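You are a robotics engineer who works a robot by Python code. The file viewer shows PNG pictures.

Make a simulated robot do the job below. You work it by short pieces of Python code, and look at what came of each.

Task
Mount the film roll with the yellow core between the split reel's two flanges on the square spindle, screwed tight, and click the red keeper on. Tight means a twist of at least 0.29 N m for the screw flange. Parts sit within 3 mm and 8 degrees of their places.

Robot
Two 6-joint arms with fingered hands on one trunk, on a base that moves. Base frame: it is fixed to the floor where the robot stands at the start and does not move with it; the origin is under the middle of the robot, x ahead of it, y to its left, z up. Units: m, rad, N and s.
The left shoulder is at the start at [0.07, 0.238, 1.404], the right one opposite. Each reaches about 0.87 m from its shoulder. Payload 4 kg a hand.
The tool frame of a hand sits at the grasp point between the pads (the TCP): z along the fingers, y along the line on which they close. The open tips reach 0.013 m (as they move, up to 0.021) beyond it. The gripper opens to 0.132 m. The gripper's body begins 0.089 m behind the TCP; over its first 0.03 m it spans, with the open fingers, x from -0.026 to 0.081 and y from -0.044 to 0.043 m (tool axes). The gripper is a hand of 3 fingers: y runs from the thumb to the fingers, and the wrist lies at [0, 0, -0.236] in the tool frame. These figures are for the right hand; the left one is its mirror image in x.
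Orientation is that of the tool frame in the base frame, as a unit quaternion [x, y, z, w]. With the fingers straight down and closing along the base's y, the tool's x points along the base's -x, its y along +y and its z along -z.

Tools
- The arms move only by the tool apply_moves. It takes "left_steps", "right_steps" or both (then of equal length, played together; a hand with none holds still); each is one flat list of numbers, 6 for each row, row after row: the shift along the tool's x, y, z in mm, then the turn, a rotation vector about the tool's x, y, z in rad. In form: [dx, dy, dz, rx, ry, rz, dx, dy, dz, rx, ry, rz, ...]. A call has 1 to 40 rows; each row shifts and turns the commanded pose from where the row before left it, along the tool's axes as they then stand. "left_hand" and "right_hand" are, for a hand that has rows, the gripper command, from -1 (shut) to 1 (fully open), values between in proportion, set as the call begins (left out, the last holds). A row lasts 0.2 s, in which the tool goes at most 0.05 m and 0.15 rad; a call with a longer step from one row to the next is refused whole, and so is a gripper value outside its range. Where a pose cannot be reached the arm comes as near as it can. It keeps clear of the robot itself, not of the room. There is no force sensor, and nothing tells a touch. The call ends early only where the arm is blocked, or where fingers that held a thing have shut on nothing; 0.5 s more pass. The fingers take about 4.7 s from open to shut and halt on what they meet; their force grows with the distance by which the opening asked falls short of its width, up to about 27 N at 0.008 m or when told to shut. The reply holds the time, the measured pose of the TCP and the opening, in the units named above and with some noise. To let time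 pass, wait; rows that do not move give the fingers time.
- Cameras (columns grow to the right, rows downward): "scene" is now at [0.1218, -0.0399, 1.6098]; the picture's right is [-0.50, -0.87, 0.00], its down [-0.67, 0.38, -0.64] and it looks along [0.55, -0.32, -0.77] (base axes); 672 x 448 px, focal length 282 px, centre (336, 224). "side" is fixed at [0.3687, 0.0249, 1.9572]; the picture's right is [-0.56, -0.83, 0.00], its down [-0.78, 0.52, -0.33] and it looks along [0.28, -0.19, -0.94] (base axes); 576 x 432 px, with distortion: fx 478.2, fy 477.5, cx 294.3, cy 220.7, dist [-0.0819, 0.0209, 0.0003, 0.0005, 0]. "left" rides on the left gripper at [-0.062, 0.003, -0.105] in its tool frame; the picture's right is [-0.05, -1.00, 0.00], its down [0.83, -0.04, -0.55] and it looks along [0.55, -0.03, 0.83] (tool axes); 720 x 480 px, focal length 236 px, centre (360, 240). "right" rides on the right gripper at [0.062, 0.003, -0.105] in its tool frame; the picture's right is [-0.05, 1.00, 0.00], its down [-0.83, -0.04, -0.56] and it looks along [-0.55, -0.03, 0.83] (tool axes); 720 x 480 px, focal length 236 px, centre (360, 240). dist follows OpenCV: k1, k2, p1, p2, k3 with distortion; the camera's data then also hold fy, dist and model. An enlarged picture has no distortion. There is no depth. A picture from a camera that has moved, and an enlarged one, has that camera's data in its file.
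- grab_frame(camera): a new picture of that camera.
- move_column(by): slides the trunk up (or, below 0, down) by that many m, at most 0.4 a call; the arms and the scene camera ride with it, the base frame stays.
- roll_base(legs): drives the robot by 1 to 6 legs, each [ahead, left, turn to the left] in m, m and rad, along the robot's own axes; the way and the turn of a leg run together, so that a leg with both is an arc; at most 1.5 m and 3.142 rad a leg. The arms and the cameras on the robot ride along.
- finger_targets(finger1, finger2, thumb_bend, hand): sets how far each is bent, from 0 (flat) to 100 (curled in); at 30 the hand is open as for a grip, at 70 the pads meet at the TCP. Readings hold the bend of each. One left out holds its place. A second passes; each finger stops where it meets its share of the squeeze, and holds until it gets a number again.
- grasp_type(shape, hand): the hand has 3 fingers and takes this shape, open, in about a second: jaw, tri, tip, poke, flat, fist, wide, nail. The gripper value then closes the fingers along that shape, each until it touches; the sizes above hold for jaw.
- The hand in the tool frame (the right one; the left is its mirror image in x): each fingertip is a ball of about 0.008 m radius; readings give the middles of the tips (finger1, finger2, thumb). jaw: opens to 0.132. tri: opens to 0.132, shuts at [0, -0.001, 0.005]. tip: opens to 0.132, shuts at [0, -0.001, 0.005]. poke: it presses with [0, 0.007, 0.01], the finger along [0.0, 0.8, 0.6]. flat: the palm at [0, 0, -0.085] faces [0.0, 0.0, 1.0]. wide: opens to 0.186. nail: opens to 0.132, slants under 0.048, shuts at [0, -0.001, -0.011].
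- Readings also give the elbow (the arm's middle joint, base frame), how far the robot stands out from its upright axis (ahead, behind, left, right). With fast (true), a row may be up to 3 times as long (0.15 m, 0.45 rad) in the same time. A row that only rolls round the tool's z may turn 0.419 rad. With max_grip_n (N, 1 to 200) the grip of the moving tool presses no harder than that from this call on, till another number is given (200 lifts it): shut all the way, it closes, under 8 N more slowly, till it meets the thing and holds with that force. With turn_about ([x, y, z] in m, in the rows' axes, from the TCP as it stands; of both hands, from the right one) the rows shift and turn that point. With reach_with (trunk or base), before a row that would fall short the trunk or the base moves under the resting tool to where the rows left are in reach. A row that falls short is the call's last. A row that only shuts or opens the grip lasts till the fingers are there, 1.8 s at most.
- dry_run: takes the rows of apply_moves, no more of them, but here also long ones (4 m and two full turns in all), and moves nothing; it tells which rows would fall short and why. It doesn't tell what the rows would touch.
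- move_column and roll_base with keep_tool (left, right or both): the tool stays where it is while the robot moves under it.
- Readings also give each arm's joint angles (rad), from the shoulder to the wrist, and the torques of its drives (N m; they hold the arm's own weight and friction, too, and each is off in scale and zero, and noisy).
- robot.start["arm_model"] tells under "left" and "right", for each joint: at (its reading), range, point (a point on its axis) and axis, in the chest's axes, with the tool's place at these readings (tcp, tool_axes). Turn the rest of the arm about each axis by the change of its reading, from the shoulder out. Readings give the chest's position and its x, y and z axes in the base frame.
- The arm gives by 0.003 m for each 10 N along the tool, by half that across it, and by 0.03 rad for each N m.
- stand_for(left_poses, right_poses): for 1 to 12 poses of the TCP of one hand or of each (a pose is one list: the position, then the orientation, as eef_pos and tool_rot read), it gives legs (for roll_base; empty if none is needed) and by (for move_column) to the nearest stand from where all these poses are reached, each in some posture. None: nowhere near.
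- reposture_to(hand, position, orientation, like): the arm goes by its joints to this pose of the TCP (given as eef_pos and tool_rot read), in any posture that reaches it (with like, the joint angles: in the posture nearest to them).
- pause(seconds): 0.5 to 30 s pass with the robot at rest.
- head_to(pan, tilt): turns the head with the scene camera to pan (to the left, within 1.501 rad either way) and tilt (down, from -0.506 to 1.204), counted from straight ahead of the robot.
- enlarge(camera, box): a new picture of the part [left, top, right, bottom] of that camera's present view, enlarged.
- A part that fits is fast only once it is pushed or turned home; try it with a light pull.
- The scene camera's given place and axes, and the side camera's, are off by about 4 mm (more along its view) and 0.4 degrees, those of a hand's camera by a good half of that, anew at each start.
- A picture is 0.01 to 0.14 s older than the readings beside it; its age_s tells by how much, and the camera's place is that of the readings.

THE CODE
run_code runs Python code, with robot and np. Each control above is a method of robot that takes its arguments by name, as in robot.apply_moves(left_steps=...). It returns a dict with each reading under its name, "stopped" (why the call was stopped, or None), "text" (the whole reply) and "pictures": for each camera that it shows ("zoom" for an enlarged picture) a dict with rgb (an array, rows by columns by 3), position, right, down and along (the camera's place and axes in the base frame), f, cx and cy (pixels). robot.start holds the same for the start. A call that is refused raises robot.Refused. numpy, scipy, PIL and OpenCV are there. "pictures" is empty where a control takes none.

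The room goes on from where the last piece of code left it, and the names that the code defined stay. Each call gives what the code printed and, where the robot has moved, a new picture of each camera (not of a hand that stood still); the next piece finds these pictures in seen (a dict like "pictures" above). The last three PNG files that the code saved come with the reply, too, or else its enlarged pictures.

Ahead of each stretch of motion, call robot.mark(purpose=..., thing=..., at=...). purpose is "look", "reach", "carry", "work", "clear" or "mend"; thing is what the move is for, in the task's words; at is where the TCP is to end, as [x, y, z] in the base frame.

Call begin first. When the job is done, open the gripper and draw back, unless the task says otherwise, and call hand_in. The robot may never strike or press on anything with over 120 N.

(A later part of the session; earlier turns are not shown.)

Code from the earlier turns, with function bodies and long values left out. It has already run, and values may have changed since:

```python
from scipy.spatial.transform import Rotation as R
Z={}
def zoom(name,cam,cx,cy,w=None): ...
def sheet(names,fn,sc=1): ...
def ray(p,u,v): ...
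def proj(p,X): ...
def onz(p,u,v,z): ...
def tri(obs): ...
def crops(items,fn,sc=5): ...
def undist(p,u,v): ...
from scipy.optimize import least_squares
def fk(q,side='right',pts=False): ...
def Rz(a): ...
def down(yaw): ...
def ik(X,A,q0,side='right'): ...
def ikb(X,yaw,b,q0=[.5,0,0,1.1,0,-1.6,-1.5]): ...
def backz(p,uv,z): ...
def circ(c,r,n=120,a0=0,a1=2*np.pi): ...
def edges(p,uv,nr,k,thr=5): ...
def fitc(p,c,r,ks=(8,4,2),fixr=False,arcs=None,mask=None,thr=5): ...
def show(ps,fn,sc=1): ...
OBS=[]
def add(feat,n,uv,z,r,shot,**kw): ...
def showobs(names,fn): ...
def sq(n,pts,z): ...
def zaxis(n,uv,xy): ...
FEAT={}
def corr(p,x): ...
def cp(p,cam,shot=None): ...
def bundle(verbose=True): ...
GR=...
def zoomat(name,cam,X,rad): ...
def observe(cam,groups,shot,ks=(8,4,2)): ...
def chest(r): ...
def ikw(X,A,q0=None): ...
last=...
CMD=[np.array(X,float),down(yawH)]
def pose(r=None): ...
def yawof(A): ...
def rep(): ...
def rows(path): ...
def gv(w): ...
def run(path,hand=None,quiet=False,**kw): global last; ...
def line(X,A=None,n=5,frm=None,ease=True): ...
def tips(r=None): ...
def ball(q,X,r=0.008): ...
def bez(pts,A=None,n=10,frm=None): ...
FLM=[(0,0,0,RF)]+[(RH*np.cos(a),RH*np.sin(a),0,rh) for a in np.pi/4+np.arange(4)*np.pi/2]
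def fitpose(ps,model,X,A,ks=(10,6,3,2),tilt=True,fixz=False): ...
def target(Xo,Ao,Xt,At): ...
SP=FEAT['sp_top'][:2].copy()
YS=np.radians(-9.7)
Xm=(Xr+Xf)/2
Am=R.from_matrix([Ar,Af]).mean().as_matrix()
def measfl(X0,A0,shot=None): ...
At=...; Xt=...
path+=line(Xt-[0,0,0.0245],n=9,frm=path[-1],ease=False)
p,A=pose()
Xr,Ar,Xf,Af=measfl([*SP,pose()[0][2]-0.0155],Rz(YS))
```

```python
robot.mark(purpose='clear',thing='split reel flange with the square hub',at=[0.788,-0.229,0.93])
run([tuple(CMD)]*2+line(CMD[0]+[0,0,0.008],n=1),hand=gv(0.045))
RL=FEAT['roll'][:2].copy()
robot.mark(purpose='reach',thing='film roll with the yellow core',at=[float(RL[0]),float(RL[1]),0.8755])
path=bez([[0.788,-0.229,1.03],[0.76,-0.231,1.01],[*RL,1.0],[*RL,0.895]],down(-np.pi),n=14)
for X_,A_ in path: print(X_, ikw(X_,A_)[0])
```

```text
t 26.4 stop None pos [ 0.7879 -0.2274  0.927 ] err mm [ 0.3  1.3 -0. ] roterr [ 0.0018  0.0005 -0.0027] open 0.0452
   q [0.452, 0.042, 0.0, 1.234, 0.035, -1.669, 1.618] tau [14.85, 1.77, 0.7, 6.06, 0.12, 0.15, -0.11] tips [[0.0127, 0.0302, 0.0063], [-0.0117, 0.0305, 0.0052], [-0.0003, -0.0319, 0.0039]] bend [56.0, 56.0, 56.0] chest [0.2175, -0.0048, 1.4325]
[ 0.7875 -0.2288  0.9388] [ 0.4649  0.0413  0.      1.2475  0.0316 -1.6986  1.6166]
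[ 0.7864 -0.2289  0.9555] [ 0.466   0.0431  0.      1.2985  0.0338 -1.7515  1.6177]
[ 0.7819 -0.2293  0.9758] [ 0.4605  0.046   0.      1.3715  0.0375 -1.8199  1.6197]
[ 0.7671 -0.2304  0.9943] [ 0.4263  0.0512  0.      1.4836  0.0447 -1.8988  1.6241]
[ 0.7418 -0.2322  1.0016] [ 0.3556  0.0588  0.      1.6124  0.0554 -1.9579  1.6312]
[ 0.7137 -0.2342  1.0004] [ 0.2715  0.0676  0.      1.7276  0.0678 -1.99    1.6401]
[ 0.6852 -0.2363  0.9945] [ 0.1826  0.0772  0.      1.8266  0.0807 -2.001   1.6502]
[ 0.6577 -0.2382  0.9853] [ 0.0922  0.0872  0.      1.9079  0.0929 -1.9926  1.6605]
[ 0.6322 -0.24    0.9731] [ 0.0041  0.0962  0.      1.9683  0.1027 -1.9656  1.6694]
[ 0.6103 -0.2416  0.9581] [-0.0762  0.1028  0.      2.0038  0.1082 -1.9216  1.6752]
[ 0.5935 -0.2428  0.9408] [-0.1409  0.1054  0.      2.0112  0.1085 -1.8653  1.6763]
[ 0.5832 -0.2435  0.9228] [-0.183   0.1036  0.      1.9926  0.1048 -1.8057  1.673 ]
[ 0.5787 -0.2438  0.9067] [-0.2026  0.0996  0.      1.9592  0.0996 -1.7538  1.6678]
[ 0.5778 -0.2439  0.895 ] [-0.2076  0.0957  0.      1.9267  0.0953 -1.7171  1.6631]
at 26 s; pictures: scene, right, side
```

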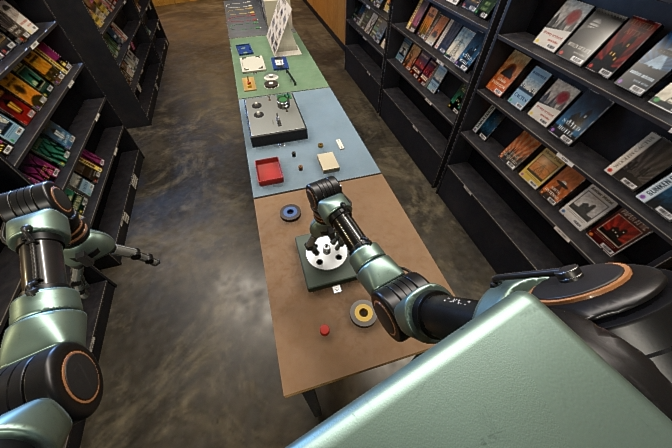

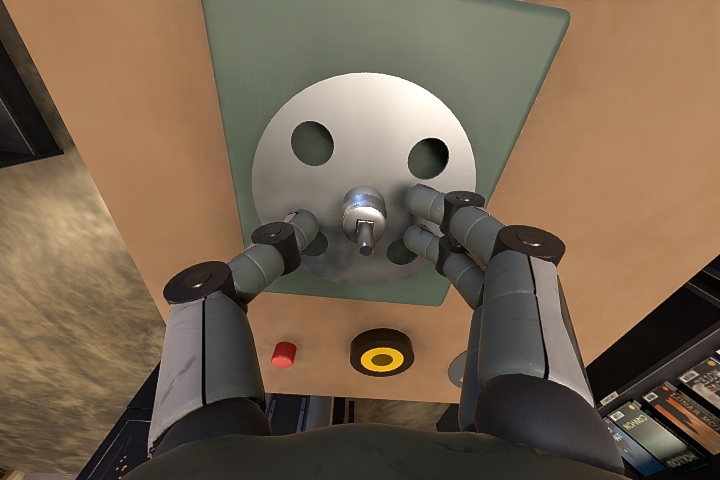

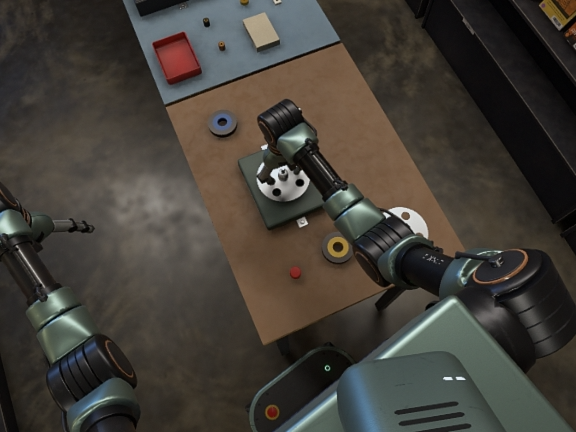

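```python
run(bez([[0.788,-0.229,0.99],[0.76,-0.231,0.975],[*RL,0.975],[*RL,0.890]],down(-np.pi),n=13),hand=gv(0.098))
n1=observe('right',['roll'],5,ks=(10,4,2))
o=[o for o in OBS if o[0]=='roll' and o[2]==5][0][3]
q=cp(o['p'],'right');f=fitc(q,FEAT['roll'][:3],0.025);print(f['c'],f['r'])
show([(q,[f['E']]+[ball(q,t) for t in tips()])],'a.png')
```

```text
t 29.5 stop None pos [ 0.5777 -0.2438  0.8895] err mm [-0.1  0.1 -0.5] roterr [-0.004 -0.002 -0.   ] open 0.0965
   q [-0.215, 0.096, 0.0, 1.92, 0.091, -1.7, 1.663] tau [4.15, 1.26, 0.66, 6.58, -0.09, -0.05, -0.03] tips [[0.0112, 0.0571, 0.005], [-0.0123, 0.0566, 0.0069], [-0.0001, -0.0576, 0.0033]] bend [40.0, 40.0, 41.0] chest [0.2161, -0.0029, 1.4324]
roll roll_right5 [ 0.5783 -0.2437  0.8764] 24.75 180 0.21
roll_in roll_right5 [ 0.5782 -0.2437  0.8764] 12.73 180 0.24
[ 0.5775 -0.2432  0.8764] 0.024734052043806586
at 29 s; pictures: scene, right, side, a.png
```

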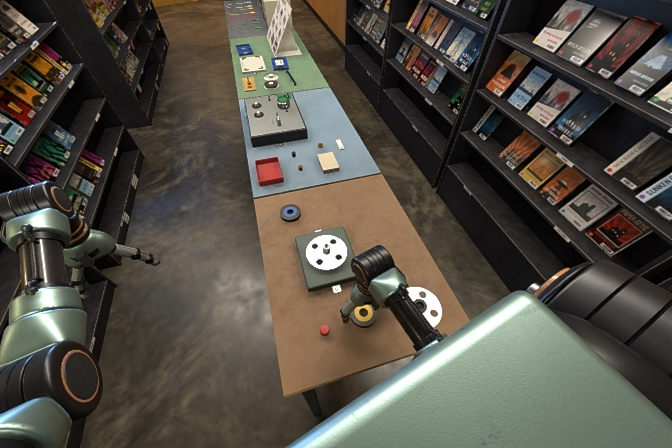

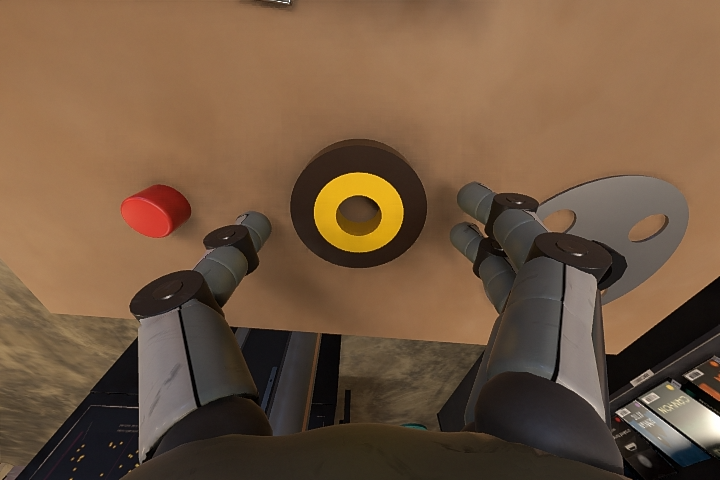

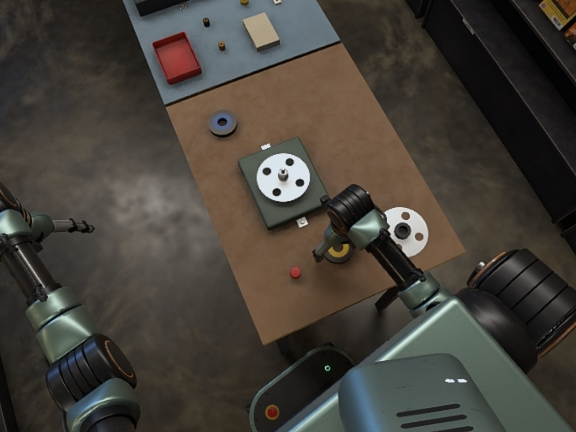

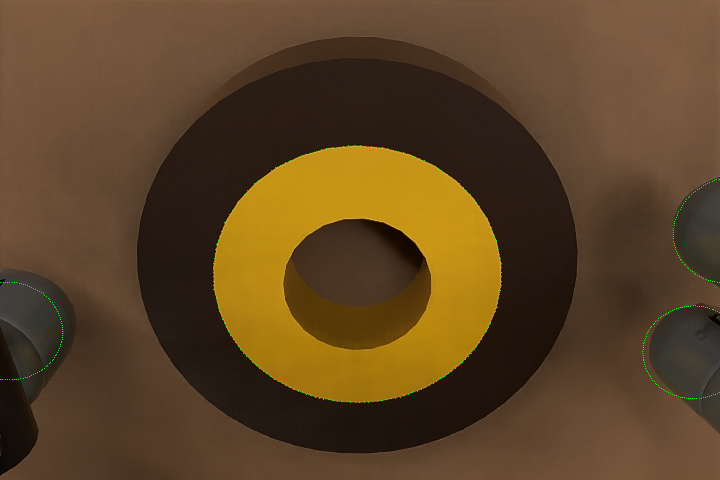

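```python
n2=observe('right',['keep'],5,ks=(10,4,2))
GR['pin']=(['sp_top'],0.068)
observe('scene',['pin'],5)
PS={cam:cp(zoomat('t_'+cam,cam,[*SP,0.904],0.068),cam) for cam in('side','scene')}
Xs,As,v=fitpose([PS['side']],FLM,[*SP,0.9044],Rz(YS),tilt=False,fixz=True)
print(fitc(PS['side'],FEAT['sp_top'][:3],0.0028,ks=(3,2))['c'],fitc(PS['scene'],FEAT['sp_top'][:3],0.0028,ks=(3,2))['c'])
Xs,As,v2=fitpose([PS['scene']],FLM,[*SP,0.9044],Rz(YS),tilt=False,fixz=True)
show(v+v2+[(Z[n2[0]],[])],'a.png')
run(line([0.5778,-0.2434,0.8752],n=3),hand=gv(0.086))
run([tuple(CMD)]*2,hand=-1,max_grip_n=15);
```

```text
keep keep_right5 [ 0.5844 -0.1274  0.8784] 12.3 98 0.43
sp_top pin_scene5 [ 0.7922 -0.2326  0.9493] 2.72 105 0.16
fit [ 0.7896 -0.2308  0.9044] normal [ 0. -0.  1.] yaw -10.03 n [480] rms 0.13
[ 0.789  -0.231   0.9493] [ 0.7898 -0.2309  0.9493]
fit [ 0.7899 -0.2307  0.9044] normal [-0.0001  0.      1.    ] yaw -10.02 n [480] rms 0.34
t 30.5 stop None pos [ 0.5776 -0.2436  0.8733] err mm [-0.2 -0.2 -1.9] roterr [-0.004 -0.002 -0.   ] open 0.081
   q [-0.215, 0.086, 0.0, 1.873, 0.08, -1.651, 1.656] tau [3.98, 1.46, 0.77, 5.47, 0.17, -0.02, -0.03] tips [[0.0115, 0.0447, 0.0049], [-0.012, 0.0478, 0.0046], [0.0002, -0.046, 0.0039]] bend [48.0, 46.0, 45.0] chest [0.2159, -0.0029, 1.4324]
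t 32.3 stop None pos [ 0.5774 -0.2437  0.8733] err mm [-0.4 -0.3 -1.9] roterr [-0.004 -0.    -0.   ] open 0.0673
   q [-0.215, 0.086, 0.0, 1.873, 0.079, -1.653, 1.656] tau [4.54, 1.3, 0.7, 6.16, 0.2, 0.11, -0.06] tips [[0.0125, 0.0404, 0.0054], [-0.012, 0.0408, 0.0058], [0.0003, -0.0446, 0.0041]] bend [50.0, 50.0, 49.0] chest [0.216, -0.003, 1.4324]
at 32 s; pictures: scene, right, side, a.png
```

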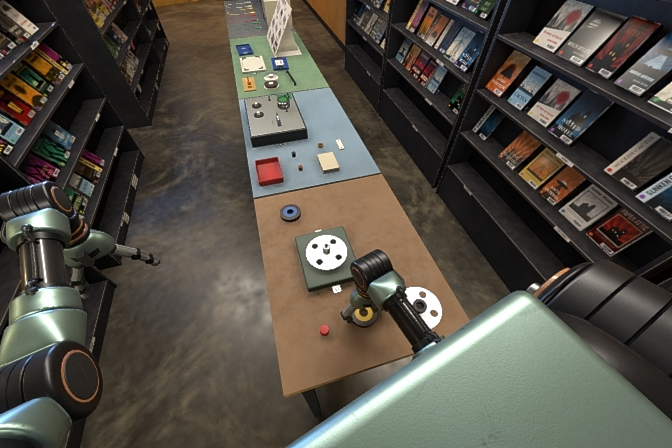

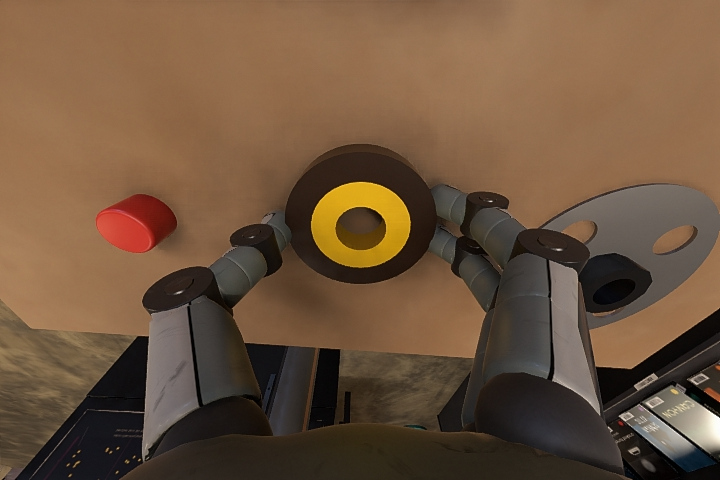

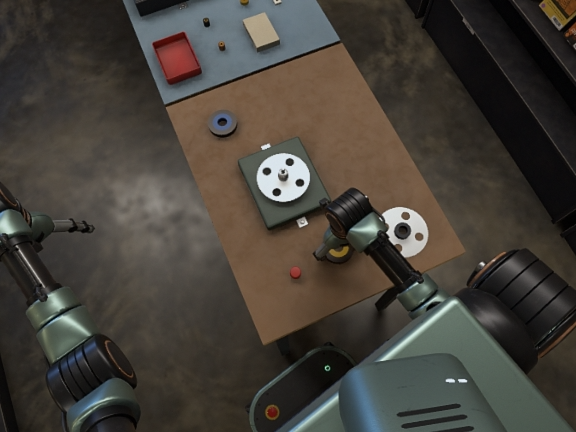

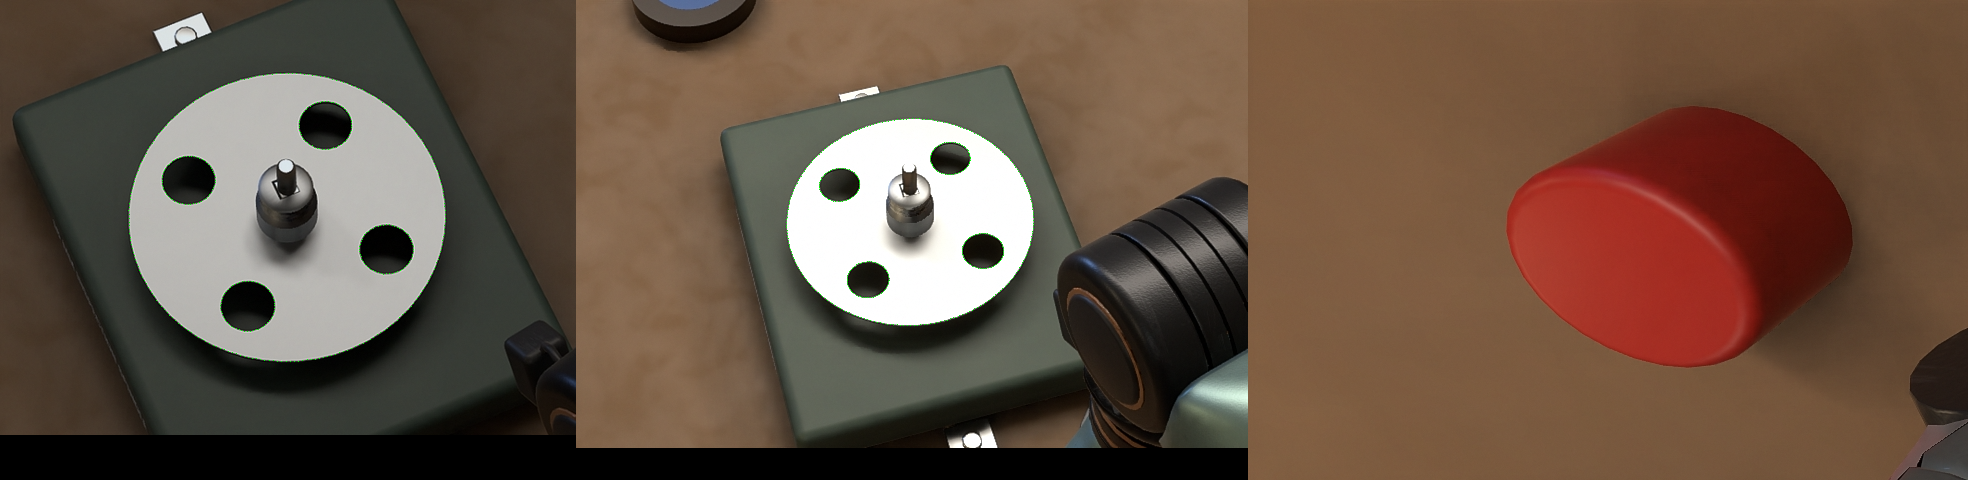

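```python
RLM=[(0,0,0,0.025),(0,0,0,0.0128),(0,0,0,0.038)]
def measroll(X0,cams=('side','scene','right')):
    PS={cam:cp(zoomat('t_'+cam,cam,X0,0.045),cam,4 if cam=='scene' else None) for cam in cams}
    Xr,Ar,v1=fitpose([PS['right']],RLM,X0,np.eye(3),ks=(14,8,4,2))
    if len(cams)==1: show(v1,'a.png');return Xr,Ar
    Xf,Af,v2=fitpose([PS['side'],PS['scene']],RLM,Xr,Ar)
    show(v1+v2,'a.png');return Xr,Ar,Xf,Af,PS
Xr,Ar=measroll([0.5778,-0.2439,0.8755],('right',))
p,A=pose();off=Xr-p;print(off)
HB=np.array([0.7895,-0.2308])
T=HB-off[:2]
robot.mark(purpose='carry',thing='film roll with the yellow core',at=[float(T[0]),float(T[1]),0.918])
path=bez([[*RL,0.975],[0.66,-0.238,0.985],[0.765,T[1],0.982]],n=10)
# flowing finish over the pin
path=bez([[*RL,0.97],[0.62,-0.24,0.985],[*T,0.995],[*T,0.995],[*T,0.99],[*T,0.952]],n=16)
for X_,A_ in path: print(X_)
run(path)
Xr,Ar,Xf,Af,PS=measroll(pose()[0]+off)
```

```text
fit [ 0.5775 -0.2435  0.8756] normal [-0.0043 -0.0033  1.    ] yaw -0.0 n [292] rms 0.37
[0.0001 0.0002 0.0023]
[ 0.578  -0.2434  0.8848]
[ 0.5792 -0.2434  0.8981]
[ 0.5826 -0.2432  0.9142]
[ 0.5906 -0.2427  0.9315]
[ 0.6045 -0.2418  0.9475]
[ 0.6234 -0.2406  0.9603]
[ 0.6453 -0.2393  0.9699]
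[ 0.6686 -0.2379  0.977 ]
[ 0.6925 -0.2365  0.9823]
[ 0.7161 -0.2351  0.986 ]
[ 0.7388 -0.2338  0.9884]
[ 0.7601 -0.2327  0.9893]
[ 0.779  -0.2316  0.9869]
[ 0.7888 -0.2311  0.9749]
[ 0.7894 -0.231   0.9616]
[ 0.7894 -0.231   0.952 ]
t 36.0 stop None pos [ 0.7897 -0.2304  0.9526] err mm [0.3 0.6 0.6] roterr [-0.004 -0.002 -0.   ] open 0.0674
   q [0.478, 0.051, 0.0, 1.274, 0.042, -1.749, 1.616] tau [14.36, 1.1, 0.77, 6.69, -0.06, 0.01, -0.01] tips [[0.0125, 0.0404, 0.0054], [-0.012, 0.0408, 0.0058], [0.0003, -0.0446, 0.0041]] bend [50.0, 50.0, 49.0] chest [0.2171, -0.0035, 1.4323]
fit [ 0.7893 -0.2308  0.954 ] normal [-0.0031 -0.0037  1.    ] yaw 0.0 n [288] rms 0.38
fit [ 0.7909 -0.2315  0.9538] normal [-0.002  -0.0043  1.    ] yaw 0.01 n [168, 239] rms 0.27
at 36 s; pictures: scene, right, side, a.png
```

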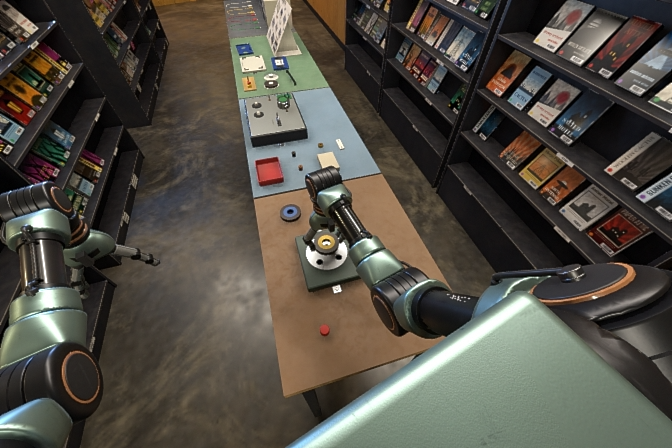

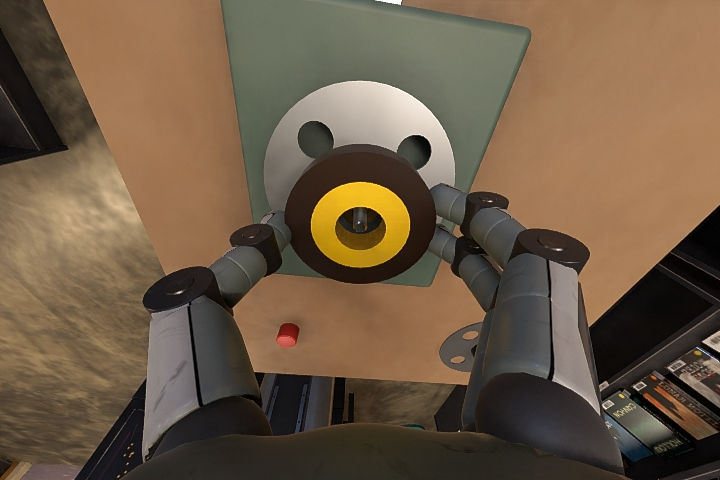

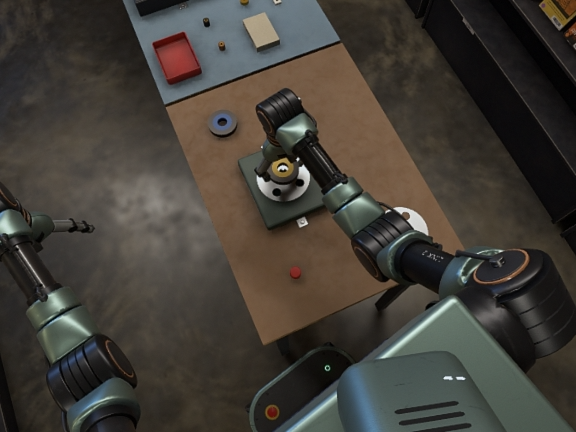

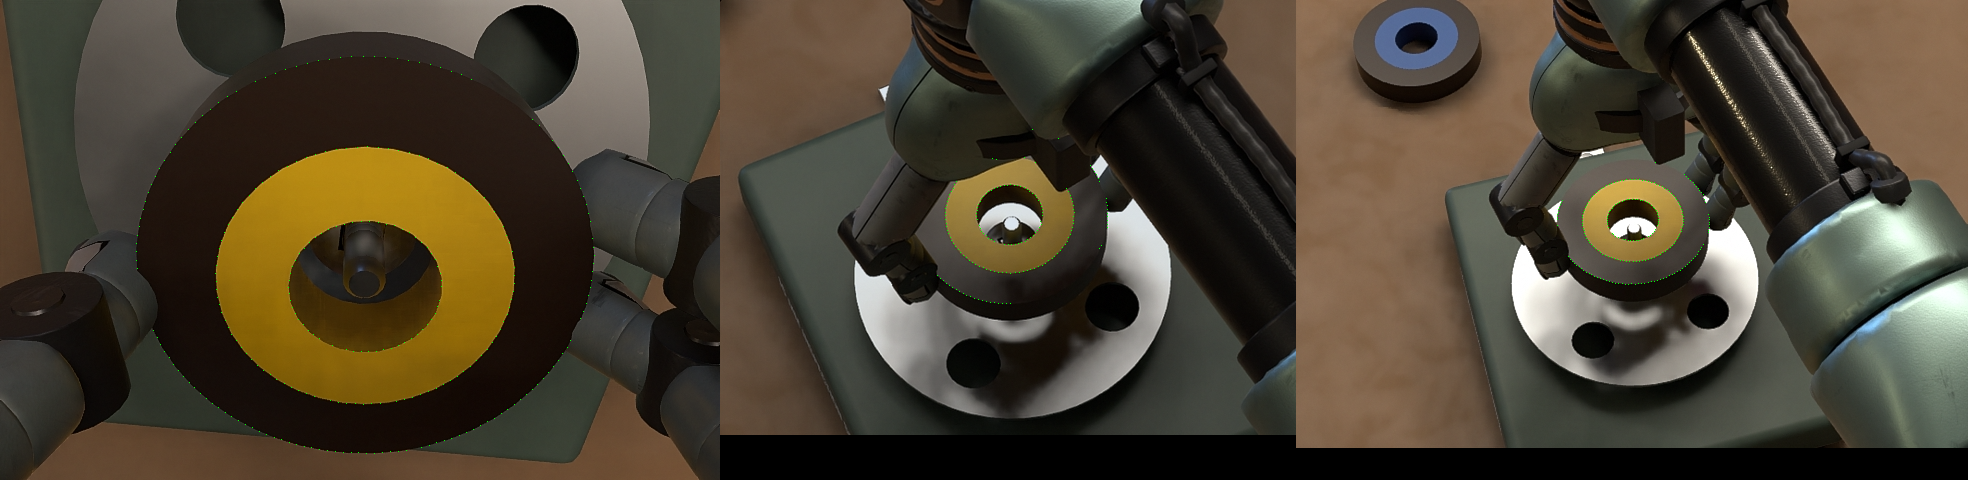

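```python
q=cp(zoomat('t2','right',[*SP,0.904],0.068),'right')
Xl,Al,v=fitpose([q],FLM,[*HB,0.9044],Rz(np.radians(-10)))
print('pin',fitc(PS['right'],[*Xl[:2],Xl[2]+0.045],0.0028,ks=(6,3,2),fixr=True)['c'])
print('roll-flange (hand)',Xr-Xl)
for cam in('side','scene'):
    a=fitc(PS[cam],FEAT['sp_top'][:3],0.0028,ks=(3,2),fixr=True)['c'];b=fitc(PS[cam],[*Xf[:2],0.954],0.025,ks=(3,2))['c'];print(cam,a,b,b-a)
```

```text
fit [ 0.7882 -0.2302  0.9049] normal [0.017  0.0026 0.9999] yaw -9.97 n [225] rms 0.26
pin [ 0.7879 -0.2306  0.9499]
roll-flange (hand) [ 0.0011 -0.0006  0.0491]
side [ 0.7891 -0.2312  0.9493] [ 0.7908 -0.2316  0.954 ] [ 0.0017 -0.0004  0.0047]
scene [ 0.7891 -0.231   0.9493] [ 0.7909 -0.2314  0.954 ] [ 0.0019 -0.0004  0.0047]
at 36 s; pictures: 152_zoom.png
```

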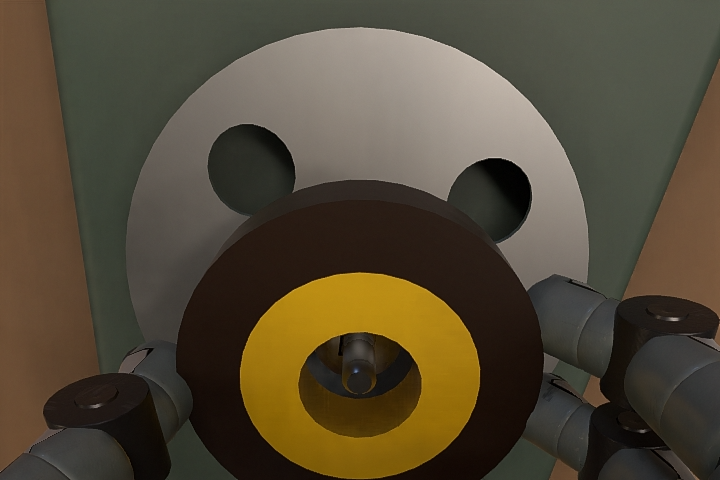

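```python
path=line(CMD[0]+[-0.0014,0.0006,-0.005],n=2,ease=False);path+=line(path[-1][0]-[0,0,0.011],n=3,frm=path[-1],ease=False)
run(path)
Xr,Ar,Xf,Af,PS=measroll(pose()[0]+off)
def rel(PS,Xf,r,z):
    out=[]
    for cam in('side','scene'):
        a=fitc(PS[cam],FEAT['sp_top'][:3],0.0028,ks=(3,2),fixr=True)['c'];b=fitc(PS[cam],[*Xf[:2],z],r,ks=(3,2))['c'];print(cam,a,b,b-a);out.append(b-a)
    return np.mean(out,0)
d=rel(PS,Xf,0.025,Xf[2])
print('pin',Xr-fitc(PS['right'],[*Xr[:2],Xr[2]+0.9493-Xf[2]],0.0028,ks=(8,3,2),fixr=True)['c'])
```

```text
t 37.5 stop None pos [ 0.7879 -0.2299  0.9365] err mm [-0.1  0.5  0.5] roterr [-0.004 -0.002 -0.   ] open 0.0674
   q [0.466, 0.049, 0.0, 1.244, 0.04, -1.707, 1.616] tau [14.78, 0.57, 0.51, 5.98, -0.05, 0.07, -0.03] tips [[0.0125, 0.0404, 0.0054], [-0.012, 0.0408, 0.0058], [0.0003, -0.0446, 0.0041]] bend [50.0, 50.0, 49.0] chest [0.217, -0.0035, 1.4323]
fit [ 0.7888 -0.2312  0.9385] normal [-0.0045 -0.001   1.    ] yaw -0.0 n [282] rms 0.39
fit [ 0.7882 -0.2315  0.9384] normal [ 0.0009 -0.0008  1.    ] yaw -0.0 n [181, 266] rms 0.25
side [ 0.7891 -0.2311  0.9493] [ 0.7882 -0.2315  0.9384] [-0.001  -0.0004 -0.011 ]
scene [ 0.7891 -0.231   0.9493] [ 0.7883 -0.2315  0.9384] [-0.0008 -0.0005 -0.011 ]
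pin [-0.0011 -0.0003 -0.0109]
at 37 s; pictures: scene, right, side, a.png
```

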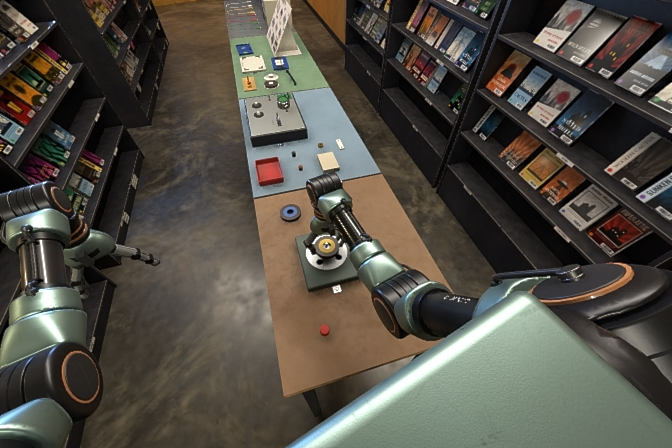

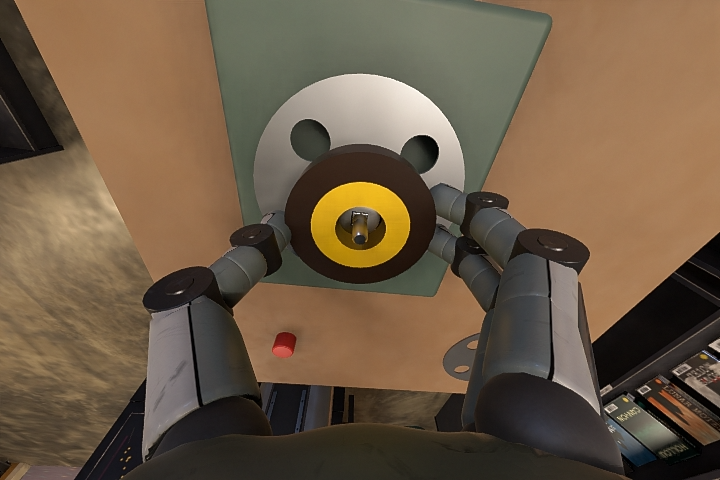

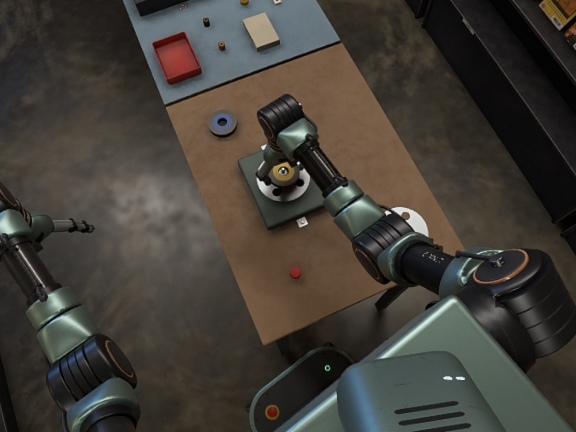

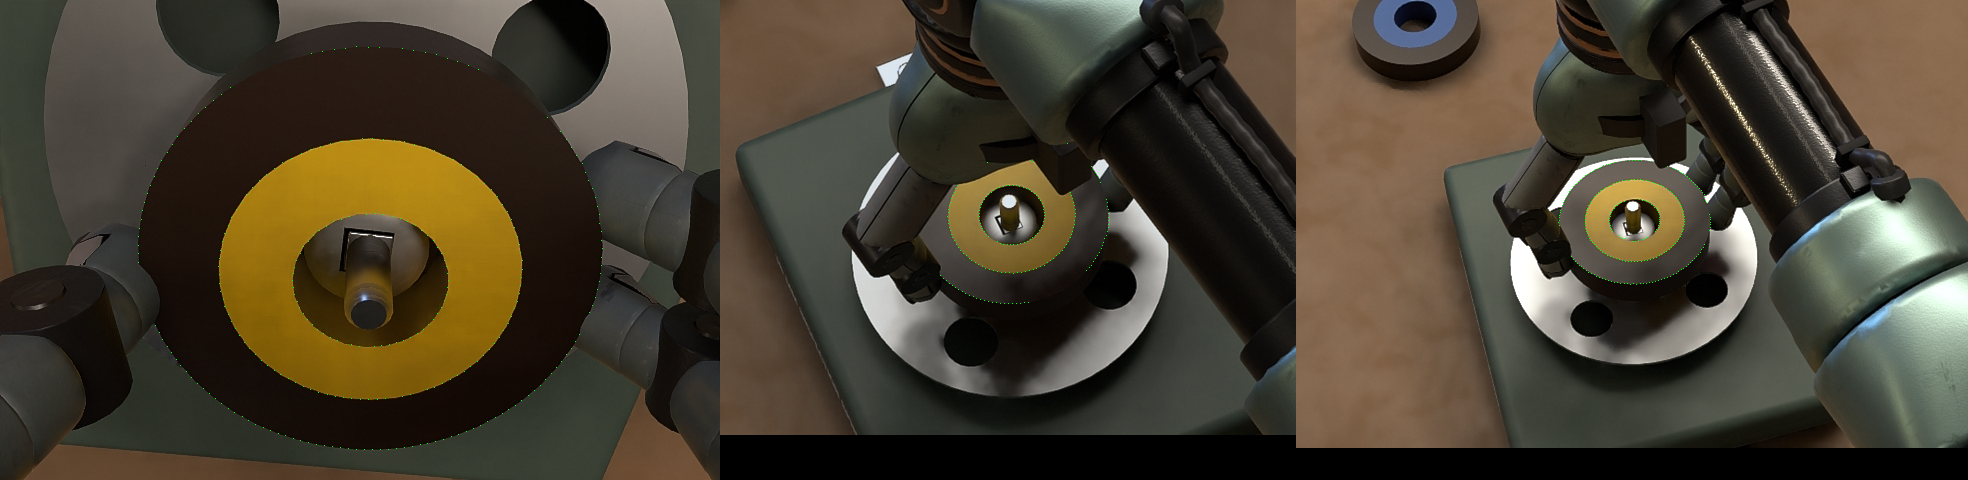

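```python
path=line(CMD[0]+[0.0007,0.0004,-0.004],n=2,ease=False);path+=line(path[-1][0]-[0,0,0.0138],n=5,frm=path[-1],ease=False)
run(path)
Xr,Ar,Xf,Af,PS=measroll(pose()[0]+off)
d=rel(PS,Xf,0.025,Xf[2])
```

```text
t 39.2 stop None pos [ 0.7895 -0.2309  0.9179] err mm [ 0.8 -0.9 -0.3] roterr [-0.004 -0.002 -0.   ] open 0.0674
   q [0.471, 0.047, 0.0, 1.18, 0.038, -1.648, 1.614] tau [14.05, 1.61, 0.75, 6.26, 0.01, 0.01, -0.02] tips [[0.0125, 0.0404, 0.0054], [-0.012, 0.0408, 0.0058], [0.0003, -0.0446, 0.0041]] bend [50.0, 50.0, 49.0] chest [0.2172, -0.0035, 1.4323]
fit [ 0.7902 -0.2302  0.9192] normal [-0.0046 -0.0038  1.    ] yaw -0.0 n [235] rms 0.34
fit [ 0.7903 -0.2315  0.9198] normal [-0.0006  0.0004  1.    ] yaw 0.01 n [163, 266] rms 0.26
side [ 0.7891 -0.2311  0.9493] [ 0.7902 -0.2315  0.9198] [ 0.0012 -0.0004 -0.0295]
scene [ 0.7892 -0.2311  0.9493] [ 0.7904 -0.2316  0.9198] [ 0.0012 -0.0005 -0.0295]
at 39 s; pictures: scene, right, side, a.png
```

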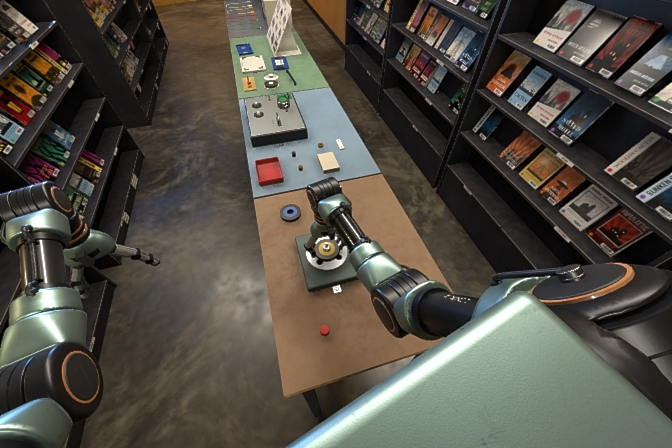

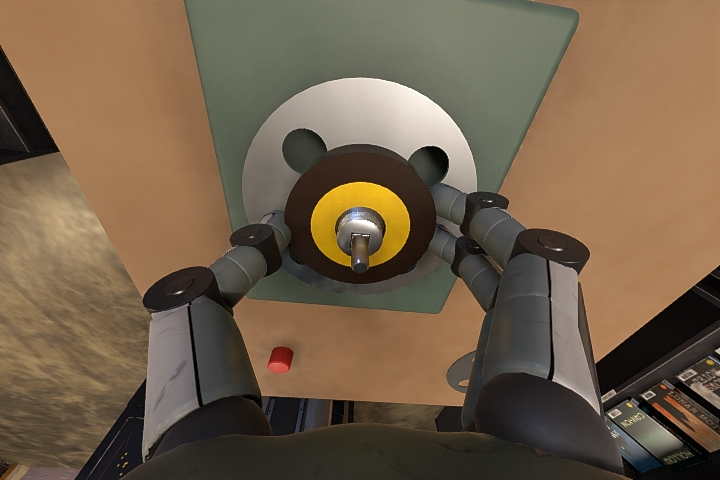

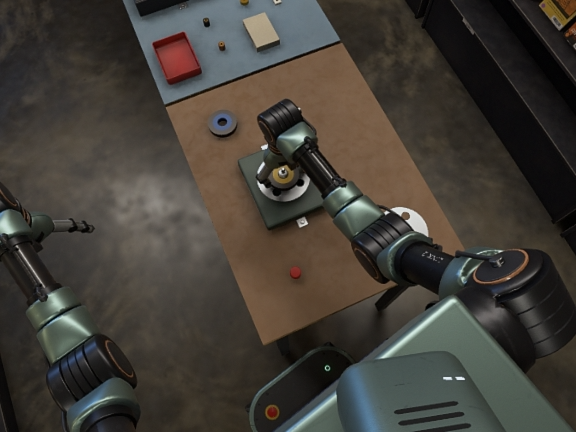

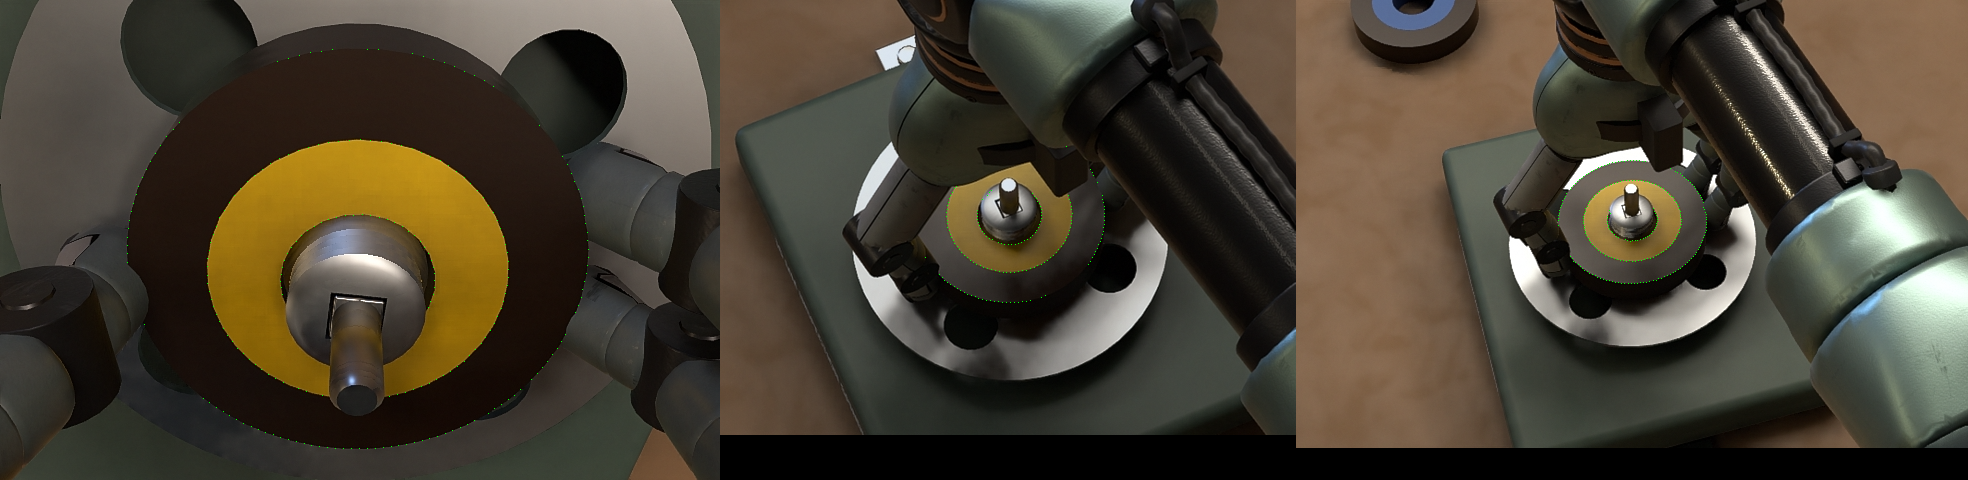

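```python
for n,sh in(('nut_right',0),('nut_right1',1),('nut_side',None)):
    q=cp(Z[n],'side' if sh is None else 'right',sh);c=FEAT['nut_top'][:3]
    A_=np.linspace(0,2*np.pi,360,endpoint=False);Xc=lambda a:c+0.0197*np.stack([np.cos(a),np.sin(a),0*a],1)
    uv=proj(q,Xc(A_));t=proj(q,Xc(A_+.01))-uv;t/=np.linalg.norm(t,axis=1)[:,None]
    B=backz(q,edges(q,uv,t[:,::-1]*[1,-1],4),c[2])[:,:2]
    best=None
    for a0 in np.radians([0,10,20]):
        def f(x):
            d=B-x[:2];an=(np.arctan2(d[:,1],d[:,0])-x[3]+np.pi/12)%(np.pi/6)-np.pi/12
            return (np.linalg.norm(d,axis=1)*np.cos(an)-x[2])*1000
        s=least_squares(f,[*c[:2],0.0195,a0],loss='cauchy',f_scale=.15,x_scale=[1e-3]*3+[.1])
        if best is None or s.cost<best.cost:best=s
    print(n,best.x[:3],'flat normal deg',np.degrees(best.x[3])%30,best.cost)
NT=FEAT['nut_top'][:2].copy()
path=bez([[0.7887,-0.23,0.995],[0.76,-0.245,0.975],[NT[0]+.005,NT[1]+.003,0.95],[*NT,0.892]],down(-1.1),n=20)
q=None
for X_,A_ in path: q=ikw(X_,A_,q)[0];print(X_,q)
```

```text
nut_right [ 0.5246 -0.3977  0.0193] flat normal deg 8.93600446877806 1.0580530486890471
nut_right1 [ 0.5246 -0.3977  0.0193] flat normal deg 8.950394651234197 2.5816322327163057
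nut_side [ 0.5246 -0.3977  0.0193] flat normal deg 8.843256354441474 2.155178047733732
[ 0.7885 -0.2301  0.9271] [ 0.4804  0.049   0.      1.1874  0.0442 -1.6676  1.5613]
[ 0.7873 -0.2308  0.9389] [ 0.4769  0.0516  0.      1.2299  0.0468 -1.7065  1.496 ]
[ 0.7828 -0.2334  0.9523] [ 0.4638  0.0592  0.      1.2921  0.0544 -1.7557  1.416 ]
[ 0.7719 -0.2401  0.9628] [ 0.4299  0.0775  0.      1.3757  0.073  -1.8055  1.3233]
[ 0.7565 -0.2496  0.9675] [ 0.381   0.1052  0.      1.4611  0.1019 -1.842   1.222 ]
[ 0.7392 -0.2604  0.9687] [ 0.3255  0.1399  0.      1.5407  0.1391 -1.8658  1.1156]
[ 0.7208 -0.272   0.9679] [ 0.2658  0.1812  0.      1.6146  0.1841 -1.8791  1.0069]
[ 0.7017 -0.2841  0.9657] [ 0.2027  0.2294  0.      1.6829  0.2368 -1.8819  0.8984]
[ 0.6822 -0.2965  0.9626] [ 0.1365  0.2846  0.      1.745   0.2963 -1.8736  0.7922]
[ 0.6624 -0.3091  0.9588] [ 0.0674  0.3464  0.      1.8005  0.3611 -1.8531  0.6893]
[ 0.6428 -0.3217  0.9544] [-0.0045  0.4141  0.      1.8489  0.4287 -1.8196  0.5905]
[ 0.6236 -0.334   0.9494] [-0.0786  0.4864  0.      1.8895  0.4963 -1.773   0.4958]
[ 0.605  -0.3459  0.944 ] [-0.1541  0.561   0.      1.9221  0.5606 -1.7143  0.4049]
[ 0.5874 -0.3572  0.9381] [-0.2295  0.6351  0.      1.9464  0.6183 -1.6461  0.3174]
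[ 0.5711 -0.3678  0.9317] [-0.3025  0.7046  0.      1.9624  0.667  -1.5722  0.2332]
[ 0.5564 -0.3772  0.9248] [-0.37    0.765   0.      1.9701  0.7044 -1.4983  0.1518]
[ 0.5438 -0.3854  0.9173] [-0.4278  0.8108  0.      1.9696  0.7291 -1.4306  0.0729]
[ 0.5338 -0.3918  0.9091] [-0.4709  0.8363  0.      1.9608  0.74   -1.3763 -0.0046]
[ 0.5271 -0.3961  0.9003] [-0.4937  0.8368  0.      1.9439  0.7362 -1.3417 -0.081 ]
[ 0.5246 -0.3977  0.892 ] [-0.4947  0.8154  0.      1.9222  0.7208 -1.3296 -0.1513]
at 39 s; pictures: none, as the robot has not moved
```

```python
robot.mark(purpose='clear',thing='film roll with the yellow core',at=[0.789,-0.23,0.94])
run([tuple(CMD)]*2+line(CMD[0]+[0,0,0.022],n=2),hand=gv(0.090))
robot.mark(purpose='reach',thing='screw flange',at=[float(NT[0]),float(NT[1]),0.876])
yawN=np.radians(-51.1)
run(bez([[0.7887,-0.23,0.995],[0.76,-0.245,0.975],[NT[0]+.003,NT[1]+.002,0.955],[*NT,0.893]],down(yawN),n=20),hand=gv(0.058))
q=cp(zoomat('t2','right',FEAT['nut_fl'][:3],0.068),'right')
NM=FLM+[(0,0,0.014,0.0113)]
Xn,An,v=fitpose([q],NM,FEAT['nut_fl'][:3],Rz(np.radians(-6.1)))
show([(q,v[0][1]+[ball(q,t) for t in tips()])],'a.png')
```

```text
t 41.5 stop None pos [ 0.7887 -0.23    0.9401] err mm [-0.   0.  -0.1] roterr [-0.004 -0.002 -0.002] open 0.0913
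   q [0.468, 0.047, 0.0, 1.253, 0.04, -1.716, 1.616] tau [14.52, 1.08, 0.7, 5.82, 0.01, 0.0, -0.06] tips [[0.012, 0.053, 0.0053], [-0.0121, 0.0539, 0.0039], [-0.0007, -0.0541, 0.0038]] bend [43.0, 42.0, 42.0] chest [0.2169, -0.0034, 1.4323]
t 46.5 stop None pos [ 0.5251 -0.3978  0.893 ] err mm [ 0.5 -0.1  0. ] roterr [ 0.0036 -0.0017 -0.0014] open 0.0584
   q [-0.503, 0.826, 0.0, 1.934, 0.726, -1.326, -0.347] tau [2.38, 8.22, 0.33, 4.21, -0.01, -0.06, -0.02] tips [[0.0113, 0.0357, 0.0052], [-0.0121, 0.0371, 0.0048], [0.0002, -0.0379, 0.0044]] bend [53.0, 53.0, 52.0] chest [0.2153, -0.0052, 1.4326]
fit [ 0.5257 -0.3971  0.8607] normal [ 0.0006 -0.001   1.    ] yaw -6.07 n [448] rms 0.22
at 47 s; pictures: scene, right, side, a.png
```

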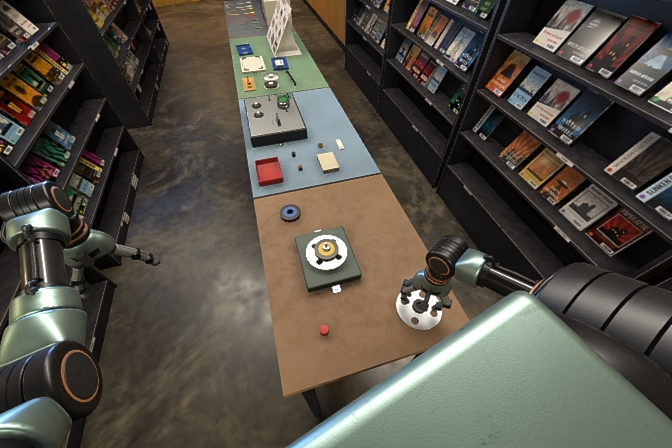

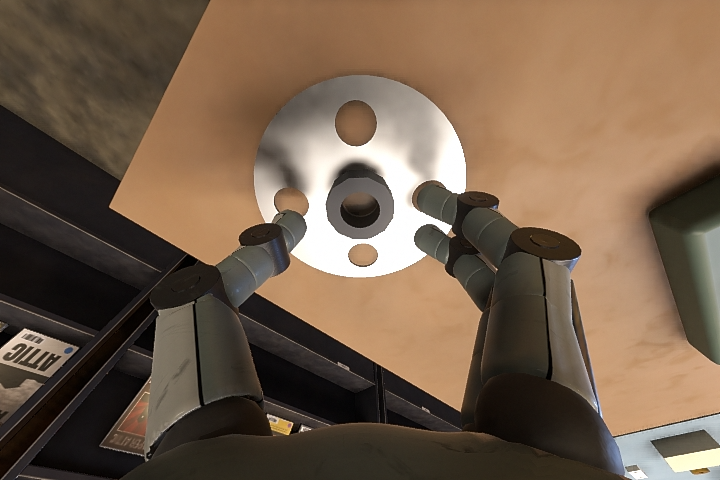

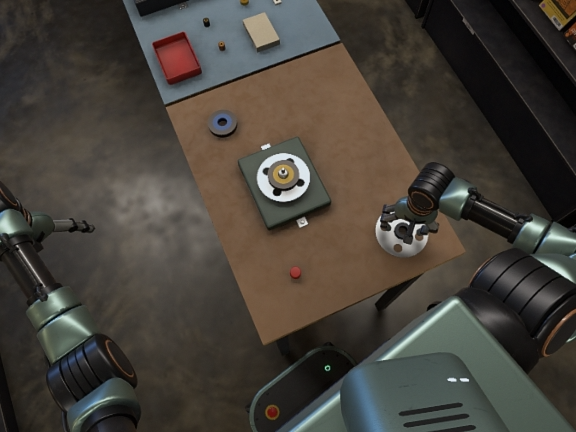

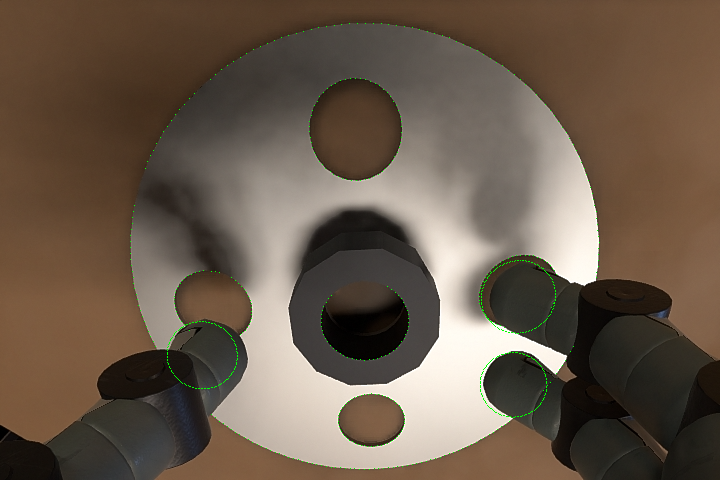

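```python
PS={cam:cp(zoomat('t_'+cam,cam,[*SP,0.904],0.068),cam) for cam in('side','scene')}
Xs,As,v=fitpose([PS['side']],FLM,[*SP,0.9044],Rz(YS),tilt=False,fixz=True)
print(fitc(PS['side'],[*SP,0.920],0.025,ks=(4,2))['c'])
run(line([*NT,0.8757],n=4),hand=gv(0.048))
run([tuple(CMD)]*2,hand=-1,max_grip_n=27)
q=cp(zoomat('t2','right',FEAT['nut_fl'][:3],0.068),'right')
Xn,An,v2=fitpose([q],NM,FEAT['nut_fl'][:3],Rz(np.radians(-6.1)))
p,A=pose();NOFF=A.T@(Xn-p);NROT=A.T@An;print(NOFF)
show(v+[(q,v2[0][1]+[ball(q,t) for t in tips()])],'a.png')
```

```text
fit [ 0.7895 -0.2312  0.9044] normal [ 0. -0.  1.] yaw -9.9 n [392] rms 0.16
[ 0.7896 -0.2316  0.92  ]
t 47.8 stop None pos [ 0.5252 -0.3966  0.876 ] err mm [0.6 1.1 0.3] roterr [ 0.0063 -0.0008 -0.0014] open 0.0485
   q [-0.48, 0.761, 0.0, 1.881, 0.684, -1.321, -0.4] tau [1.86, 7.98, 0.71, 4.1, -0.05, -0.03, -0.09] tips [[0.0122, 0.0314, 0.0043], [-0.0124, 0.0306, 0.0039], [0.0008, -0.034, 0.0038]] bend [55.0, 56.0, 55.0] chest [0.2153, -0.0051, 1.4326]
t 49.4 stop None pos [ 0.5254 -0.3967  0.8757] err mm [0.8 1.  0. ] roterr [ 0.0063 -0.0008 -0.0014] open 0.0317
   q [-0.48, 0.761, 0.0, 1.881, 0.684, -1.321, -0.4] tau [1.83, 8.51, 0.75, 4.47, 0.1, 0.07, 0.0] tips [[0.0119, 0.0249, 0.0049], [-0.0126, 0.0215, 0.0048], [-0.0008, -0.0242, 0.0038]] bend [61.0, 62.0, 60.0] chest [0.2154, -0.0052, 1.4326]
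fit [ 0.5259 -0.3969  0.8618] normal [0.0005 0.0001 1.    ] yaw -6.35 n [380] rms 0.23
[-0.0005  0.0001  0.0139]
at 49 s; pictures: scene, right, side, a.png
```

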